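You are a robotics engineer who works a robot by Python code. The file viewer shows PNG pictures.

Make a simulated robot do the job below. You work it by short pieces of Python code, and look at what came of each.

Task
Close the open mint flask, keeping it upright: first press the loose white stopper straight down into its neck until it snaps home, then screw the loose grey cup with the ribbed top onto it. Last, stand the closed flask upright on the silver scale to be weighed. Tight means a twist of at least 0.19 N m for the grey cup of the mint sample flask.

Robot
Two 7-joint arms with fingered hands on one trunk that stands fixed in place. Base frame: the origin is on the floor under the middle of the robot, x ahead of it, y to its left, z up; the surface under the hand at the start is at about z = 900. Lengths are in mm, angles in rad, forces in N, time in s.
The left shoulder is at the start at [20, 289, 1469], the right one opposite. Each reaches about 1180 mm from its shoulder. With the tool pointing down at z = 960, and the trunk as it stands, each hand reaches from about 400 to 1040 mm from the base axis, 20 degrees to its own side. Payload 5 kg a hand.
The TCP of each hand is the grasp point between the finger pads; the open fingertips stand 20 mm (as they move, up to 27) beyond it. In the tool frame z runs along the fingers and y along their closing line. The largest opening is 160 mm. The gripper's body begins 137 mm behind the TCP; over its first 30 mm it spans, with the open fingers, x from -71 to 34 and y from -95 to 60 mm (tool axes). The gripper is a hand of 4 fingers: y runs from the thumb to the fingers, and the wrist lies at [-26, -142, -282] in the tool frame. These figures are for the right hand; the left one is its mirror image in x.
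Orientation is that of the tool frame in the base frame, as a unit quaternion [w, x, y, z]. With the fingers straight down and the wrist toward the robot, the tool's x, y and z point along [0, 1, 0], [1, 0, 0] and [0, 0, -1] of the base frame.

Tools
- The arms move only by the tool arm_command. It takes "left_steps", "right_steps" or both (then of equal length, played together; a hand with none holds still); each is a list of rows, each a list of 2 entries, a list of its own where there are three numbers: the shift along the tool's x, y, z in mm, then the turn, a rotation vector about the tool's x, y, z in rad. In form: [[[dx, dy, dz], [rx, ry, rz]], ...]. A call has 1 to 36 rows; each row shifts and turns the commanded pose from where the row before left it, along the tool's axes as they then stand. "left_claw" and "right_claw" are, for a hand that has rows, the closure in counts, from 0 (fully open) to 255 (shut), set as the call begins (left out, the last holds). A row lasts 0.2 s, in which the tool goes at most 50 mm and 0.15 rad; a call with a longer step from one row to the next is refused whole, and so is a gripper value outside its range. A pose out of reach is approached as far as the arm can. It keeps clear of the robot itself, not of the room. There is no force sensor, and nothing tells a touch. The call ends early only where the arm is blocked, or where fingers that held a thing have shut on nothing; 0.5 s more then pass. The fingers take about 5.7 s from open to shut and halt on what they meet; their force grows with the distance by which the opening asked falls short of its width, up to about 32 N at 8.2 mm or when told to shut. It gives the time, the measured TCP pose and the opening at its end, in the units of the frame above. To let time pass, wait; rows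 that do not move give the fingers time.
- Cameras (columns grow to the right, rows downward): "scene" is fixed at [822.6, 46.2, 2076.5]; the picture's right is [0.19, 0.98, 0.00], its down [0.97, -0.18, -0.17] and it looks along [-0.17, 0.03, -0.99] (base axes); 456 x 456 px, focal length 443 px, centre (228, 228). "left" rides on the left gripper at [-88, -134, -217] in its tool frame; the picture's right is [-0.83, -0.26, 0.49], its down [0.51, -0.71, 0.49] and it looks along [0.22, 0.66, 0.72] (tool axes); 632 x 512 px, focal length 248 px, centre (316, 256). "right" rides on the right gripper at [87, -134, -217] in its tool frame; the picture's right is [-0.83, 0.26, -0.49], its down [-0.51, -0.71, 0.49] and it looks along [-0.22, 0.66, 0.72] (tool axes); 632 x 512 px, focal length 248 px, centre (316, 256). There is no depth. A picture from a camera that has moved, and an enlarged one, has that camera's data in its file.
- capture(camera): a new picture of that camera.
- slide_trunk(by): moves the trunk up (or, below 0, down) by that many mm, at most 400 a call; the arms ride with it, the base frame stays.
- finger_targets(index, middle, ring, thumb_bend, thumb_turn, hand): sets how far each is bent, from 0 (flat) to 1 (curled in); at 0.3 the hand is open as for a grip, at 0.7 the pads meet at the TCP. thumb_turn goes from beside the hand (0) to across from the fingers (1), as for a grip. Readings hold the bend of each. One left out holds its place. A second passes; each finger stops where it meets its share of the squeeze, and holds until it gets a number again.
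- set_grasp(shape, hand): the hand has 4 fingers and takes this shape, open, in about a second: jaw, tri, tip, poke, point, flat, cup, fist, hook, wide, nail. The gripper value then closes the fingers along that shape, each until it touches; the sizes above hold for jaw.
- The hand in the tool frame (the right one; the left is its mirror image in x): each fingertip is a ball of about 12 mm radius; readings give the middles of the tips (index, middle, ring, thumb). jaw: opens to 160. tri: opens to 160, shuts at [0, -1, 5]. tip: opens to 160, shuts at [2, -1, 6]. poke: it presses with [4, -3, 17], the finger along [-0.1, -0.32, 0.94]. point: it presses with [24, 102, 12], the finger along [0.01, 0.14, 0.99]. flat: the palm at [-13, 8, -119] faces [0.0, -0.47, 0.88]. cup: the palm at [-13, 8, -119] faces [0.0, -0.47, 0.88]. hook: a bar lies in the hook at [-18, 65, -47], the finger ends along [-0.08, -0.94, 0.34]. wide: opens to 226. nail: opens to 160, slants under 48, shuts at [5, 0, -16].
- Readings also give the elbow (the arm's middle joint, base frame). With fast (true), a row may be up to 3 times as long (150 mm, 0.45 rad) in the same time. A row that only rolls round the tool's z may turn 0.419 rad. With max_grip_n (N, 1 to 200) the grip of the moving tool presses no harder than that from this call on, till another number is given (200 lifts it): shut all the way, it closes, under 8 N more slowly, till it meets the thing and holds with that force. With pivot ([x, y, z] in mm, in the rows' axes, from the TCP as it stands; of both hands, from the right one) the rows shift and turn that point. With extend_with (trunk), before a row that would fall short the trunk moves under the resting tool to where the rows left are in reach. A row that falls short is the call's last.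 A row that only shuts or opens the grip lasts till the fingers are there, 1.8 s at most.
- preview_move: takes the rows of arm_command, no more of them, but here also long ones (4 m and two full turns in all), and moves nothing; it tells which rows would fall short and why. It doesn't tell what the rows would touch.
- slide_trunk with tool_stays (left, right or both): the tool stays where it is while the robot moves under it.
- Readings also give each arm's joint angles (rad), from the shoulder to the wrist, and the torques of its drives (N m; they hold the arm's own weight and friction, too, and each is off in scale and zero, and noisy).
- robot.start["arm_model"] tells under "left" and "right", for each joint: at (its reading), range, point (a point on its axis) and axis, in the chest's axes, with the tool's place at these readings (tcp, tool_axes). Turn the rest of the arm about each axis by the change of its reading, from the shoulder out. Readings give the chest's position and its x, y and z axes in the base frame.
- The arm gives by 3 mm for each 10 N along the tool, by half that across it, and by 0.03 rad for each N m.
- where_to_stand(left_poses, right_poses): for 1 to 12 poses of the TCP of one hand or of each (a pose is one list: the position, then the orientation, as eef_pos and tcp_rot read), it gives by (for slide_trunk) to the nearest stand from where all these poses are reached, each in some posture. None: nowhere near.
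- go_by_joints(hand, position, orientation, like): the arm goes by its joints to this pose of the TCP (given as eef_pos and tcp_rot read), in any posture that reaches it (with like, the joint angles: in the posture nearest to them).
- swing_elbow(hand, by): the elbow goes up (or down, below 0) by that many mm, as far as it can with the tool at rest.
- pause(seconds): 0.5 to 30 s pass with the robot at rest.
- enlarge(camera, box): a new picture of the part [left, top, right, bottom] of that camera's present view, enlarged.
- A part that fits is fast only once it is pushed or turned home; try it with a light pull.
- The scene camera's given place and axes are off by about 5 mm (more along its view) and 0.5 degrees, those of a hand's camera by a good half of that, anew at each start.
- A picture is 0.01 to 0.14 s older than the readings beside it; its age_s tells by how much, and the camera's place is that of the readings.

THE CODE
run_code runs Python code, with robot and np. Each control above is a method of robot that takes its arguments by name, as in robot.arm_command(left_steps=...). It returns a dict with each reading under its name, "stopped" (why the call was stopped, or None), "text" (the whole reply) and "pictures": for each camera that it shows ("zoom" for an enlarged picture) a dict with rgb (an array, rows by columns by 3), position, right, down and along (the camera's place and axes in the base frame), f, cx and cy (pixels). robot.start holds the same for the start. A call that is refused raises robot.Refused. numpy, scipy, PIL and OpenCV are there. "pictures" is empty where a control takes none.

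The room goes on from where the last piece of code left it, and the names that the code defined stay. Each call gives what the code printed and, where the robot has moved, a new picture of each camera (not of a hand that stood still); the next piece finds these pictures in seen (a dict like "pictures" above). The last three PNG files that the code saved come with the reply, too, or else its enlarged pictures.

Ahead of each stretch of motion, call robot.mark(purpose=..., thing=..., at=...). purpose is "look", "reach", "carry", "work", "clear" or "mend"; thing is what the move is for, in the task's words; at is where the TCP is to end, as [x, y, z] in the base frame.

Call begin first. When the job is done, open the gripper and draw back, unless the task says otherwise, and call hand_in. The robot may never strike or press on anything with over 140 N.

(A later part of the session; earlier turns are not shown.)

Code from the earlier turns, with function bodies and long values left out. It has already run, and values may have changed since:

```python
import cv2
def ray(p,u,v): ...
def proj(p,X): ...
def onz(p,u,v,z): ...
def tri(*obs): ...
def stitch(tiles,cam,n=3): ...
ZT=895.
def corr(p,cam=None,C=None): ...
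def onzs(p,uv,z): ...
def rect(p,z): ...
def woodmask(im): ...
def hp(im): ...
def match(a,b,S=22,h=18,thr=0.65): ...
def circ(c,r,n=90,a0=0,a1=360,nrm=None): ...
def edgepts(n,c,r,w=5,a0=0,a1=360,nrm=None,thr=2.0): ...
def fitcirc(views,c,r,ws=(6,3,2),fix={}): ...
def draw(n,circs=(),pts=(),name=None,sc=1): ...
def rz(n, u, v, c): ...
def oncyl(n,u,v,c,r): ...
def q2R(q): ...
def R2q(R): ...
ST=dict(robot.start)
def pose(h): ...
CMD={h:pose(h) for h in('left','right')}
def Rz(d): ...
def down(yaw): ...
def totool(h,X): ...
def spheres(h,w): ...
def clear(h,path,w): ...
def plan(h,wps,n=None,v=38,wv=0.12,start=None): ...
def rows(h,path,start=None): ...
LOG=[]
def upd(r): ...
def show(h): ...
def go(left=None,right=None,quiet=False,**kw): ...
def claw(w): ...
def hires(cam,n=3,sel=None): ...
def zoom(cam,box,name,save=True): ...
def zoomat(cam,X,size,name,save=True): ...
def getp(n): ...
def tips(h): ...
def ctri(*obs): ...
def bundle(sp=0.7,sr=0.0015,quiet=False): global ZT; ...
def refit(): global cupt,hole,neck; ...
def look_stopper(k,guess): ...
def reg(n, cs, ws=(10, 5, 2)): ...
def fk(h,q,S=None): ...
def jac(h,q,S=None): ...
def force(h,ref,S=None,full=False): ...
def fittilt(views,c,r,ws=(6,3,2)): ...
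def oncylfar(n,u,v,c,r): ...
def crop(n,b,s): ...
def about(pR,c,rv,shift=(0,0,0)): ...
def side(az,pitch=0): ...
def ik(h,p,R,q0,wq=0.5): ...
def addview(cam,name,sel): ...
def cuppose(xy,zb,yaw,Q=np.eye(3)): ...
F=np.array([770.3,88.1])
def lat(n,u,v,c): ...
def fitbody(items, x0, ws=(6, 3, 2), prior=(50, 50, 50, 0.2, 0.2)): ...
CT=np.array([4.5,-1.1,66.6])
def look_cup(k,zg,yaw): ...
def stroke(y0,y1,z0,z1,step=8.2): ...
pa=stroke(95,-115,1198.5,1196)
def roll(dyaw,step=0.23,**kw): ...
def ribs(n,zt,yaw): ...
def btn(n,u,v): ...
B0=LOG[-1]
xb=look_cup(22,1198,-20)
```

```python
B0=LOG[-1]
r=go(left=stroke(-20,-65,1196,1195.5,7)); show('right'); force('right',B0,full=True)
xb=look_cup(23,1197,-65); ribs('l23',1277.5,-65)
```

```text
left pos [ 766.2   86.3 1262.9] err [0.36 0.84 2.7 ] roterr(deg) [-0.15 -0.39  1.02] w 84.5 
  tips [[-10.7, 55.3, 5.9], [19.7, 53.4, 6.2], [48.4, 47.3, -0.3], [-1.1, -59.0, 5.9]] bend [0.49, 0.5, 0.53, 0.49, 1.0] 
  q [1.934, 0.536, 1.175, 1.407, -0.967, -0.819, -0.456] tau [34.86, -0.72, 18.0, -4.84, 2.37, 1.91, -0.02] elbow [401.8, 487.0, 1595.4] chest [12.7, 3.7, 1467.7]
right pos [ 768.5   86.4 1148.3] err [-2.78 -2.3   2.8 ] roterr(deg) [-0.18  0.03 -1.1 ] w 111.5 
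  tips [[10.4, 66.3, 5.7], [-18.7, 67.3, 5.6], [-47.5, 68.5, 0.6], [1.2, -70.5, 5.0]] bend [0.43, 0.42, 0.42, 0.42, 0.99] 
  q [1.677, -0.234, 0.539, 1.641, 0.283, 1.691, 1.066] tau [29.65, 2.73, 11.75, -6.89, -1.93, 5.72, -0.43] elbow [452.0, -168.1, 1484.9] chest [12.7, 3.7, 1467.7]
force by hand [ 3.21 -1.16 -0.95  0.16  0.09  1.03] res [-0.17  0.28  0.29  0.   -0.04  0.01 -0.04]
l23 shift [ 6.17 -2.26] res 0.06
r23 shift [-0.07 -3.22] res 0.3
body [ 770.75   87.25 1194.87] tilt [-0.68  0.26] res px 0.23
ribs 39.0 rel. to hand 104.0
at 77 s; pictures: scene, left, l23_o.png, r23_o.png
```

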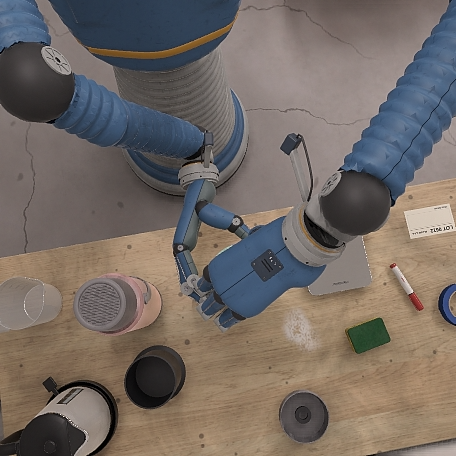

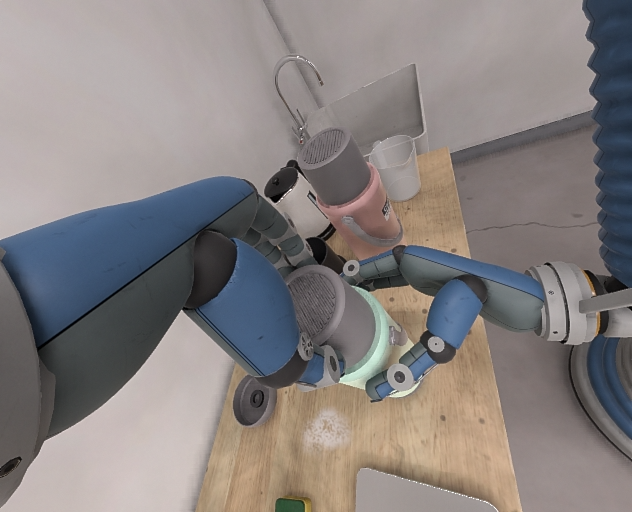

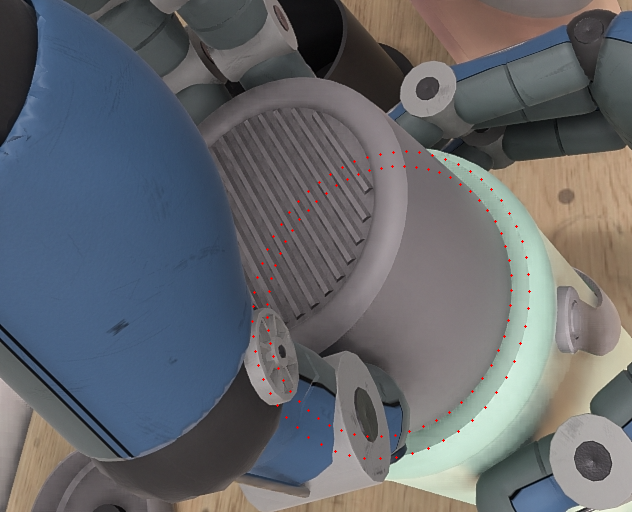

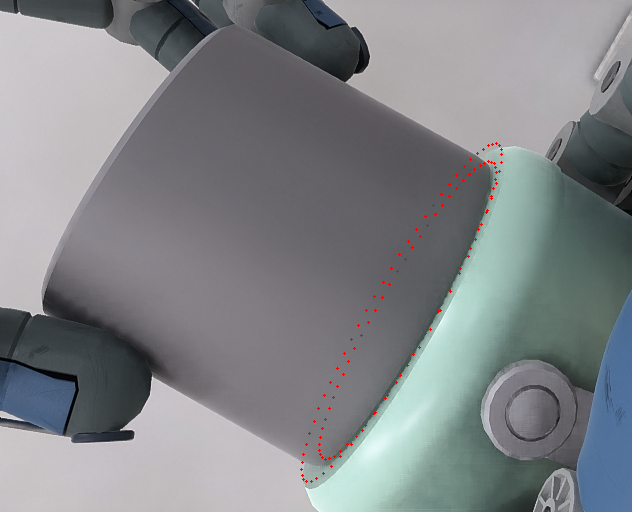

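```python
robot.mark(purpose='clear',thing='grey cup',at=[700,490,1420])
r=go(left=[cuppose(F,1196.5,-65)]*2,left_claw=claw(122))
if ST['left_width']>112:
    p,R=CMD['left']
    pa=plan('left',[(p+[0,2,55],R),(p+[-15,110,125],down(-55)),([700,490,1420],down(-20))],v=40)
    r=go(left=pa,left_claw=0); show('right')
    zoom('scene',[204,238,280,314],'s6'); ribs('s6',1277.5,0)
    ct=fitcirc(['s6'],[*F,1277.5],36.7,ws=(8,4,2),fix={2:1277.5})
    zoomat('right',[*F,1225],150,'r24')
    print('scale',ctri(('s3',209,133),('left0',1240,1178)),ctri(('s3',247,362),('left0',1154,976),('right0',182,563)),onzs(getp('s3'),[[221,246]],918))
```

```text
left pos [ 765.3   85.1 1263.1] err [-0.54 -0.36  1.9 ] roterr(deg) [ 0.05 -0.22  0.07] w 122.8 
  tips [[-10.6, 72.5, 7.5], [19.0, 74.0, 6.9], [47.5, 74.1, 1.5], [-0.6, -74.9, 4.9]] bend [0.4, 0.39, 0.39, 0.4, 0.99] 
  q [1.929, 0.532, 1.182, 1.398, -0.96, -0.833, -0.475] tau [37.03, 0.1, 18.72, -7.13, 1.68, 3.08, 0.28] elbow [400.2, 491.2, 1597.3] chest [12.9, 3.7, 1467.7]
left pos [ 699.4  487.8 1421.3] err [-0.6 -2.2  1.3] roterr(deg) [-0.03 -0.16  0.05] w 150.3 
  tips [[-11.3, 92.1, 4.8], [18.5, 91.4, 7.3], [47.4, 92.9, 1.2], [-0.4, -93.2, 3.7]] bend [0.3, 0.3, 0.3, 0.34, 0.97] 
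  q [2.449, 1.127, 0.949, 1.604, -1.258, -1.098, 0.049] tau [26.3, -17.11, 18.96, -7.69, -0.05, 3.45, 0.21] elbow [174.0, 678.1, 1624.2] chest [11.1, 5.2, 1468.8]
right pos [ 769.3   86.8 1148.1] err [-1.98 -1.9   2.6 ] roterr(deg) [-0.18  0.03 -0.08] w 110.9 
  tips [[11.4, 66.6, 5.4], [-18.7, 67.3, 5.6], [-47.5, 68.5, 0.6], [1.2, -70.5, 5.0]] bend [0.43, 0.43, 0.43, 0.42, 0.99] 
  q [1.677, -0.227, 0.527, 1.642, 0.262, 1.677, 1.079] tau [30.13, 0.73, 12.52, -6.55, -1.65, 6.6, -0.51] elbow [449.2, -171.4, 1488.1] chest [11.1, 5.2, 1468.8]
ribs 39.5 rel. to hand 39.5
circle [ 769.94   87.4  1277.5    36.18] med res 0.16 79
scale (array([646.94, 359.64, 917.51]), [np.float64(0.1), np.float64(0.1)]) (array([820.05, 349.36, 920.95]), [np.float64(0.1), np.float64(0.2), np.float64(0.2)]) [[732.62 349.93 918.  ]]
at 83 s; pictures: scene, left, s6.png, r24.png
```

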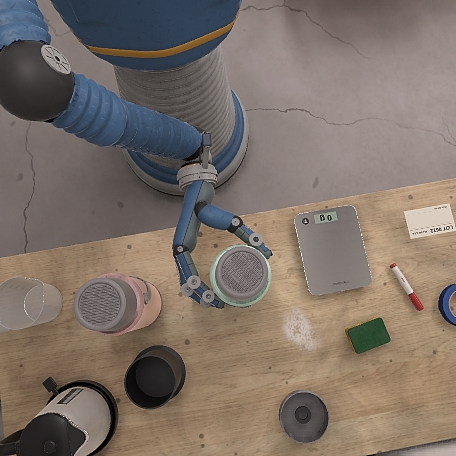

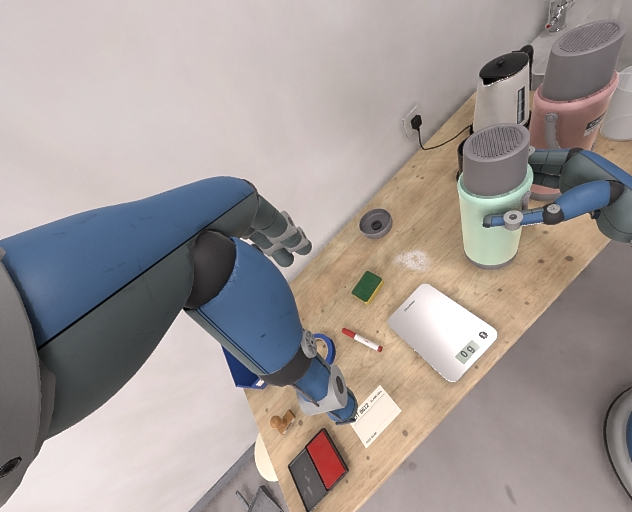

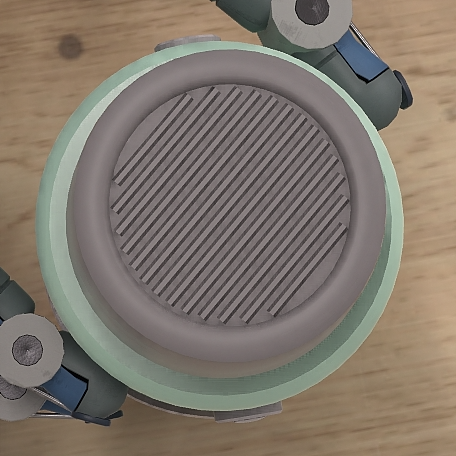

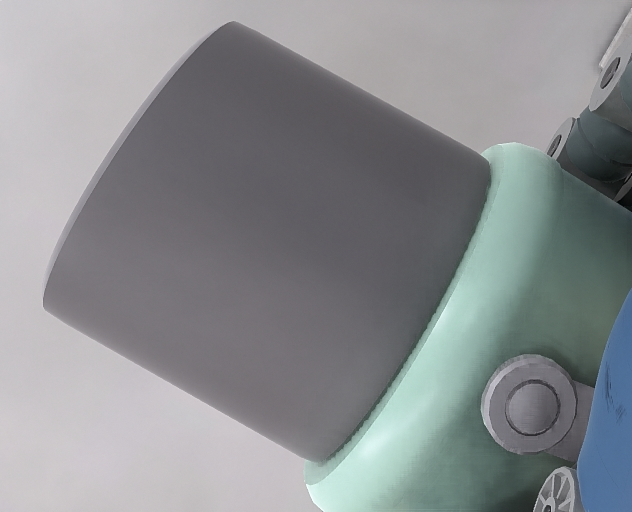

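```python
FREE=LOG[-1]; G0=CMD['right']; p,R=G0
F0=np.array([770.0,87.6,ZT]); SC=np.array([738,350,920.])
def flaskpose(c,dyaw): return about(G0,F0,[0,0,np.radians(dyaw)],np.array(c)-F0)
print(robot.preview_move(right_steps=rows('right',[flaskpose(F0+[0,30,60],2),flaskpose(SC+[0,0,40],14),flaskpose(SC,14)]))['text'])
robot.mark(purpose='carry',thing='closed mint flask',at=flaskpose(SC,14)[0].round().tolist())
pa=plan('right',[flaskpose(F0+[0,0,32],0),flaskpose(F0+[-3,30,60],2)],n=7)
r=go(right=pa,right_claw=claw(96),max_grip_n=32); force('right',FREE)
zoomat('left',F0+[0,30,240],190,'l25'); zoomat('right',F0+[0,30,150],260,'r25');
```

```text
every row is in reach
right fingertips at the last pose, as now bent (base frame): [[794.0, 312.0, 1178.0], [793.0, 312.0, 1148.0], [791.0, 307.0, 1119.0], [687.0, 400.0, 1167.0]]
right pos [ 765.9  117.6 1207.6] err [-2.34 -1.15  2.1 ] roterr(deg) [-0.05  0.15 -0.21] w 110.8 
  tips [[9.8, 66.8, 6.9], [-19.0, 66.9, 5.7], [-49.3, 67.7, 0.2], [-2.5, -71.6, 3.8]] bend [0.43, 0.43, 0.42, 0.42, 1.0] 
  q [1.778, -0.204, 0.621, 1.717, 0.271, 1.656, 1.007] tau [34.1, 5.18, 17.36, -8.64, -2.84, 8.99, -0.21] elbow [450.6, -177.7, 1531.0] chest [12.2, 5.9, 1468.2]
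force by hand [-0.83 -1.74  7.99] res [-1.7   2.94  3.55  0.3  -0.23  0.01 -0.19]
at 89 s; pictures: scene, right, l25.png, r25.png
```

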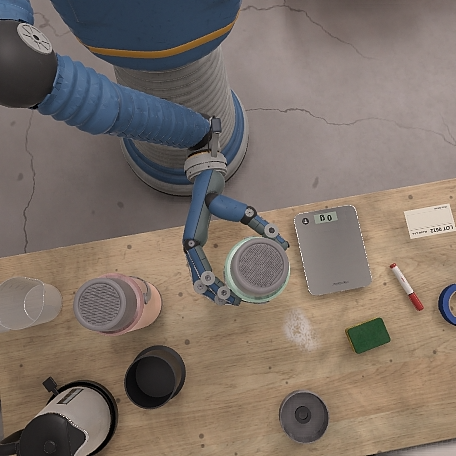

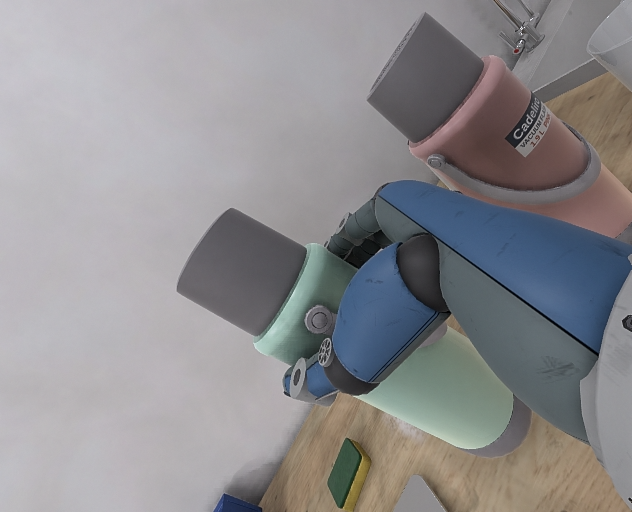

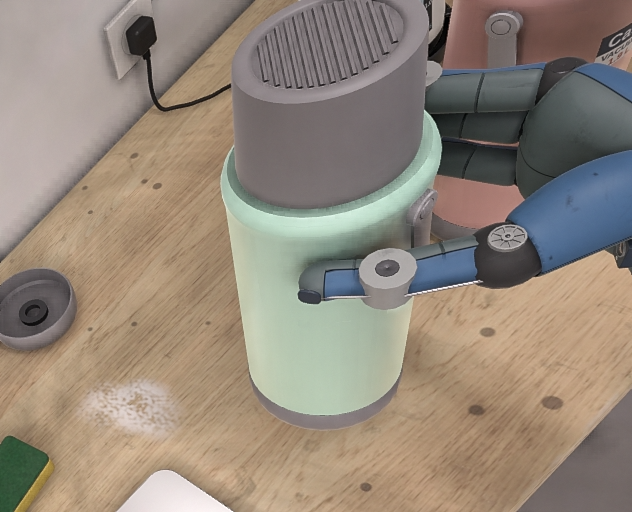

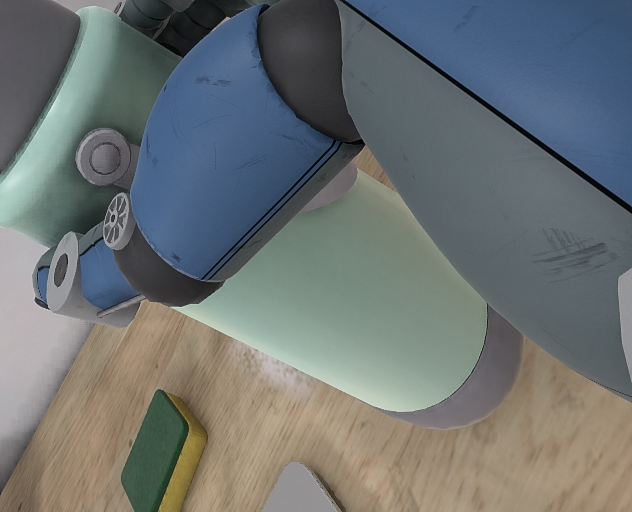

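```python
FREE=LOG[-1]
pa=plan('right',[flaskpose([748,280,958],11),flaskpose(SC+[0,-3,24],14),flaskpose(SC+[0,0,14],14)],v=28)
pa+=[flaskpose(SC+[0,0,z],14) for z in(9,5,2,0,-1.5)]
r=go(right=pa); force('right',FREE)
zoom('scene',[270,180,400,310],'s7'); zoomat('left',SC+[0,0,100],200,'l26'); zoomat('right',SC,150,'r26');
```

```text
right pos [ 737.8  350.1 1166.9] err [-1.17 -1.28  3.57] roterr(deg) [-0.   -0.18 -0.42] w 110.6 
  tips [[9.8, 66.8, 6.9], [-19.0, 66.9, 5.7], [-49.3, 67.7, 0.2], [-0.6, -71.8, 4.5]] bend [0.43, 0.43, 0.43, 0.43, 0.99] 
  q [1.333, -0.281, 1.025, 1.26, -0.182, 1.435, 0.531] tau [30.33, -10.33, 26.5, -2.77, -3.88, 4.53, -0.27] elbow [423.4, -137.0, 1354.3] chest [11.0, 8.2, 1468.5]
force by hand [-2.11 16.81 -1.69] res [-2.   -1.69  7.99 -0.    1.13  0.27  0.48]
at 96 s; pictures: scene, right, s7.png, l26.png, r26.png
```

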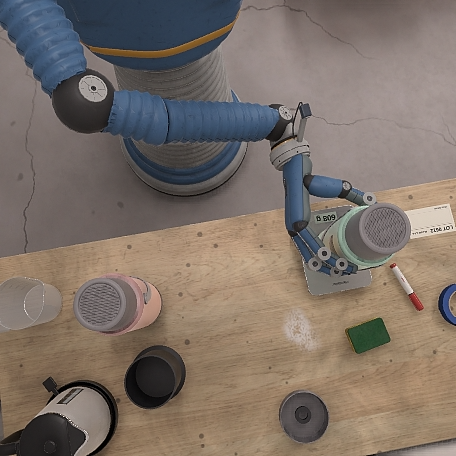

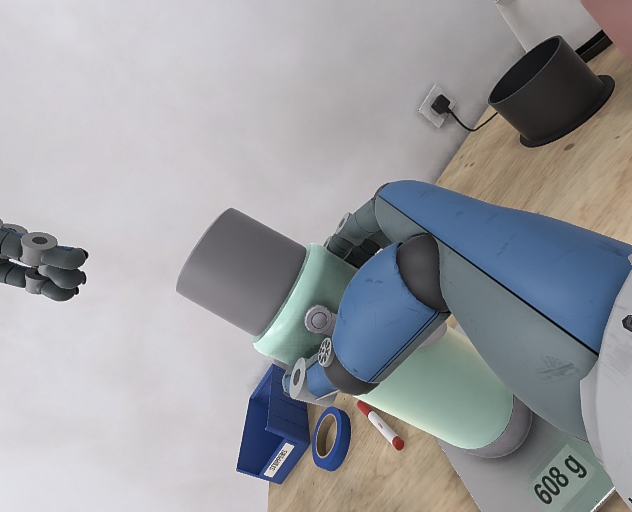

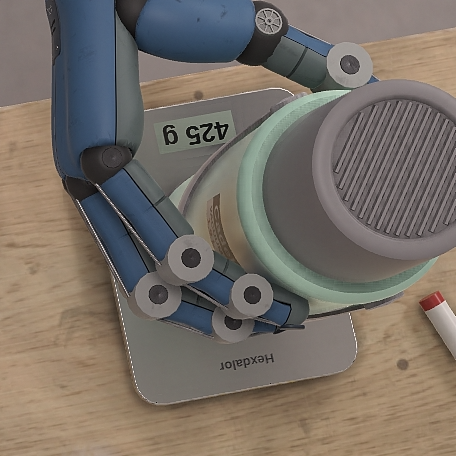

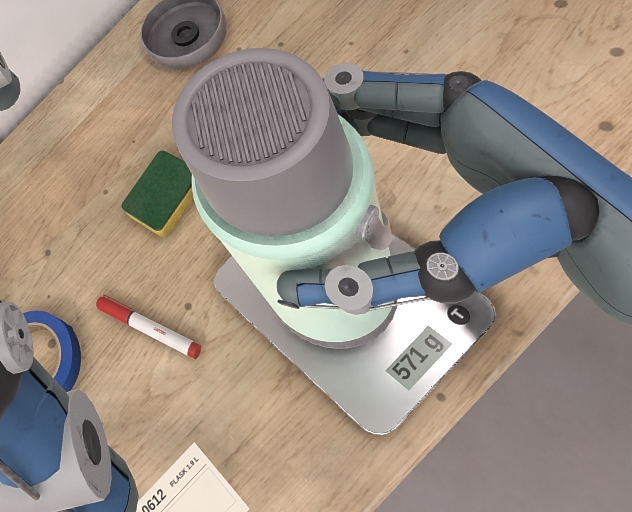

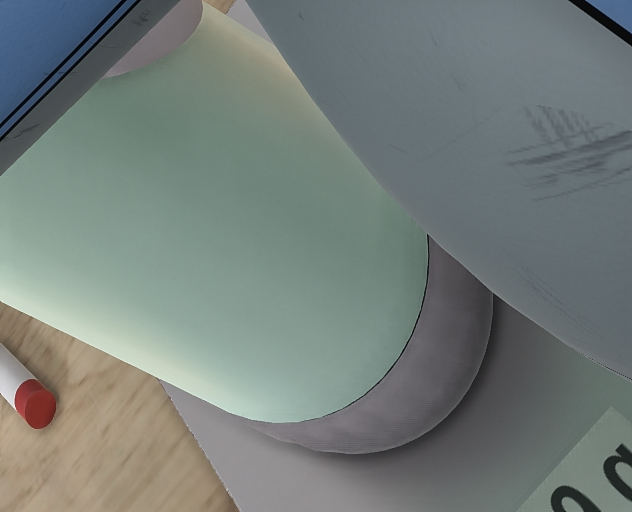

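```python
p,R=flaskpose(SC+[0,0,-2.5],14)
end=p-175*R[:,2]+[0,-10,25]
back=plan('right',[(p-80*R[:,2],R),(end,R)],start=(p,R),v=28)
print(robot.preview_move(right_steps=rows('right',[(p,R)]+back))['text'])
robot.mark(purpose='clear',thing='closed mint flask',at=end.round().tolist())
r=go(right=[(p,R)]*2,right_claw=0)
if ST['right_fingertips'][0][1]>86 and ST['right_fingertips'][3][1]<-86:
    r=go(right=back)
zoom('scene',[280,170,430,320],'s8'); zoomat('left',SC+[0,0,130],200,'l27'); zoomat('right',SC+[0,0,220],300,'r27');
```

```text
every row is in reach
right fingertips at the last pose, as now bent (base frame): [[681.0, 168.0, 1200.0], [681.0, 168.0, 1170.0], [678.0, 162.0, 1141.0], [574.0, 256.0, 1189.0]]
right pos [ 738.8  349.7 1165.1] err [-0.17 -1.68  2.77] roterr(deg) [ 0.04  0.11 -0.24] w 152.7 
  tips [[11.0, 92.0, 5.4], [-19.9, 91.4, 6.0], [-49.1, 92.9, 1.2], [0.3, -93.2, 2.6]] bend [0.31, 0.3, 0.3, 0.2, 0.97] 
  q [1.33, -0.281, 1.025, 1.258, -0.182, 1.431, 0.534] tau [28.34, -8.99, 24.11, -1.48, -3.35, 3.62, -0.64] elbow [423.9, -139.4, 1350.5] chest [10.7, 7.9, 1468.5]
right pos [ 624.7  208.6 1188.5] err [-1.79  1.28  1.17] roterr(deg) [-0.06  0.33 -0.06] w 152.7 
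  tips [[11.0, 92.0, 5.4], [-19.9, 91.4, 6.0], [-49.1, 92.9, 1.2], [0.3, -93.2, 2.6]] bend [0.31, 0.3, 0.3, 0.2, 0.98] 
  q [1.415, -0.021, 0.963, 1.873, -0.25, 1.785, 0.525] tau [25.19, -4.62, 25.37, 2.32, -3.09, 3.77, -0.69] elbow [457.8, -251.5, 1377.6] chest [10.5, 5.9, 1468.9]
at 104 s; pictures: scene, right, s8.png, l27.png, r27.png
```

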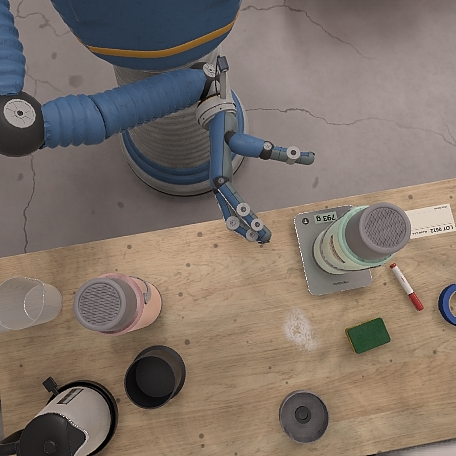

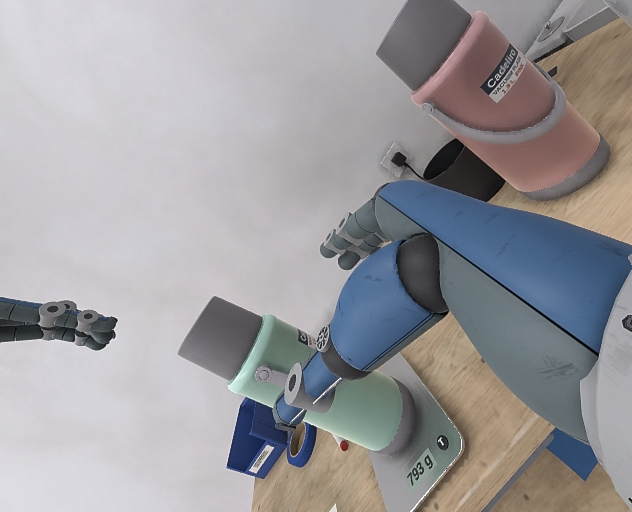

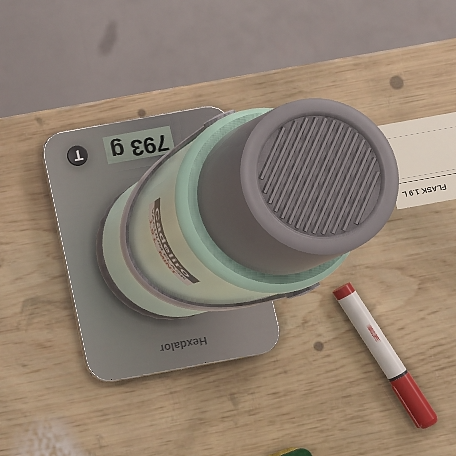

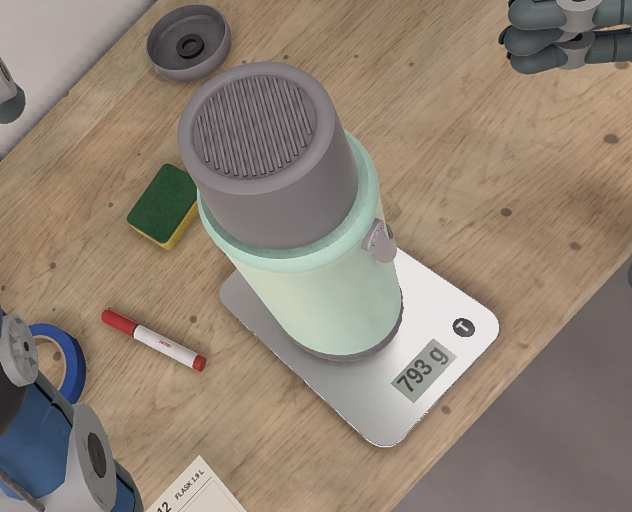

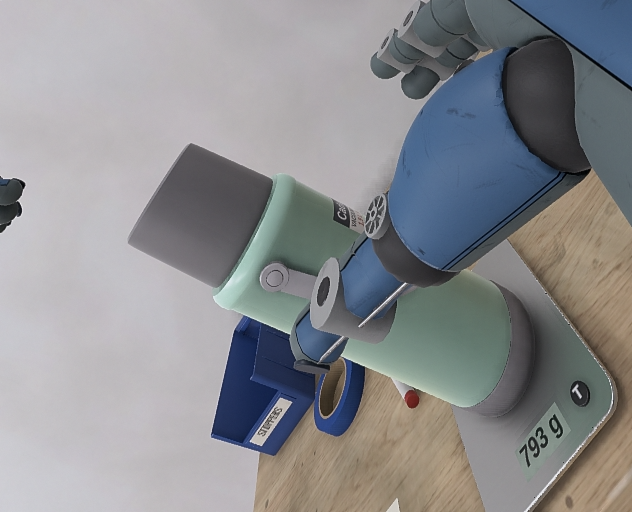

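Request:
hand_in()

```text
Handed in.
```

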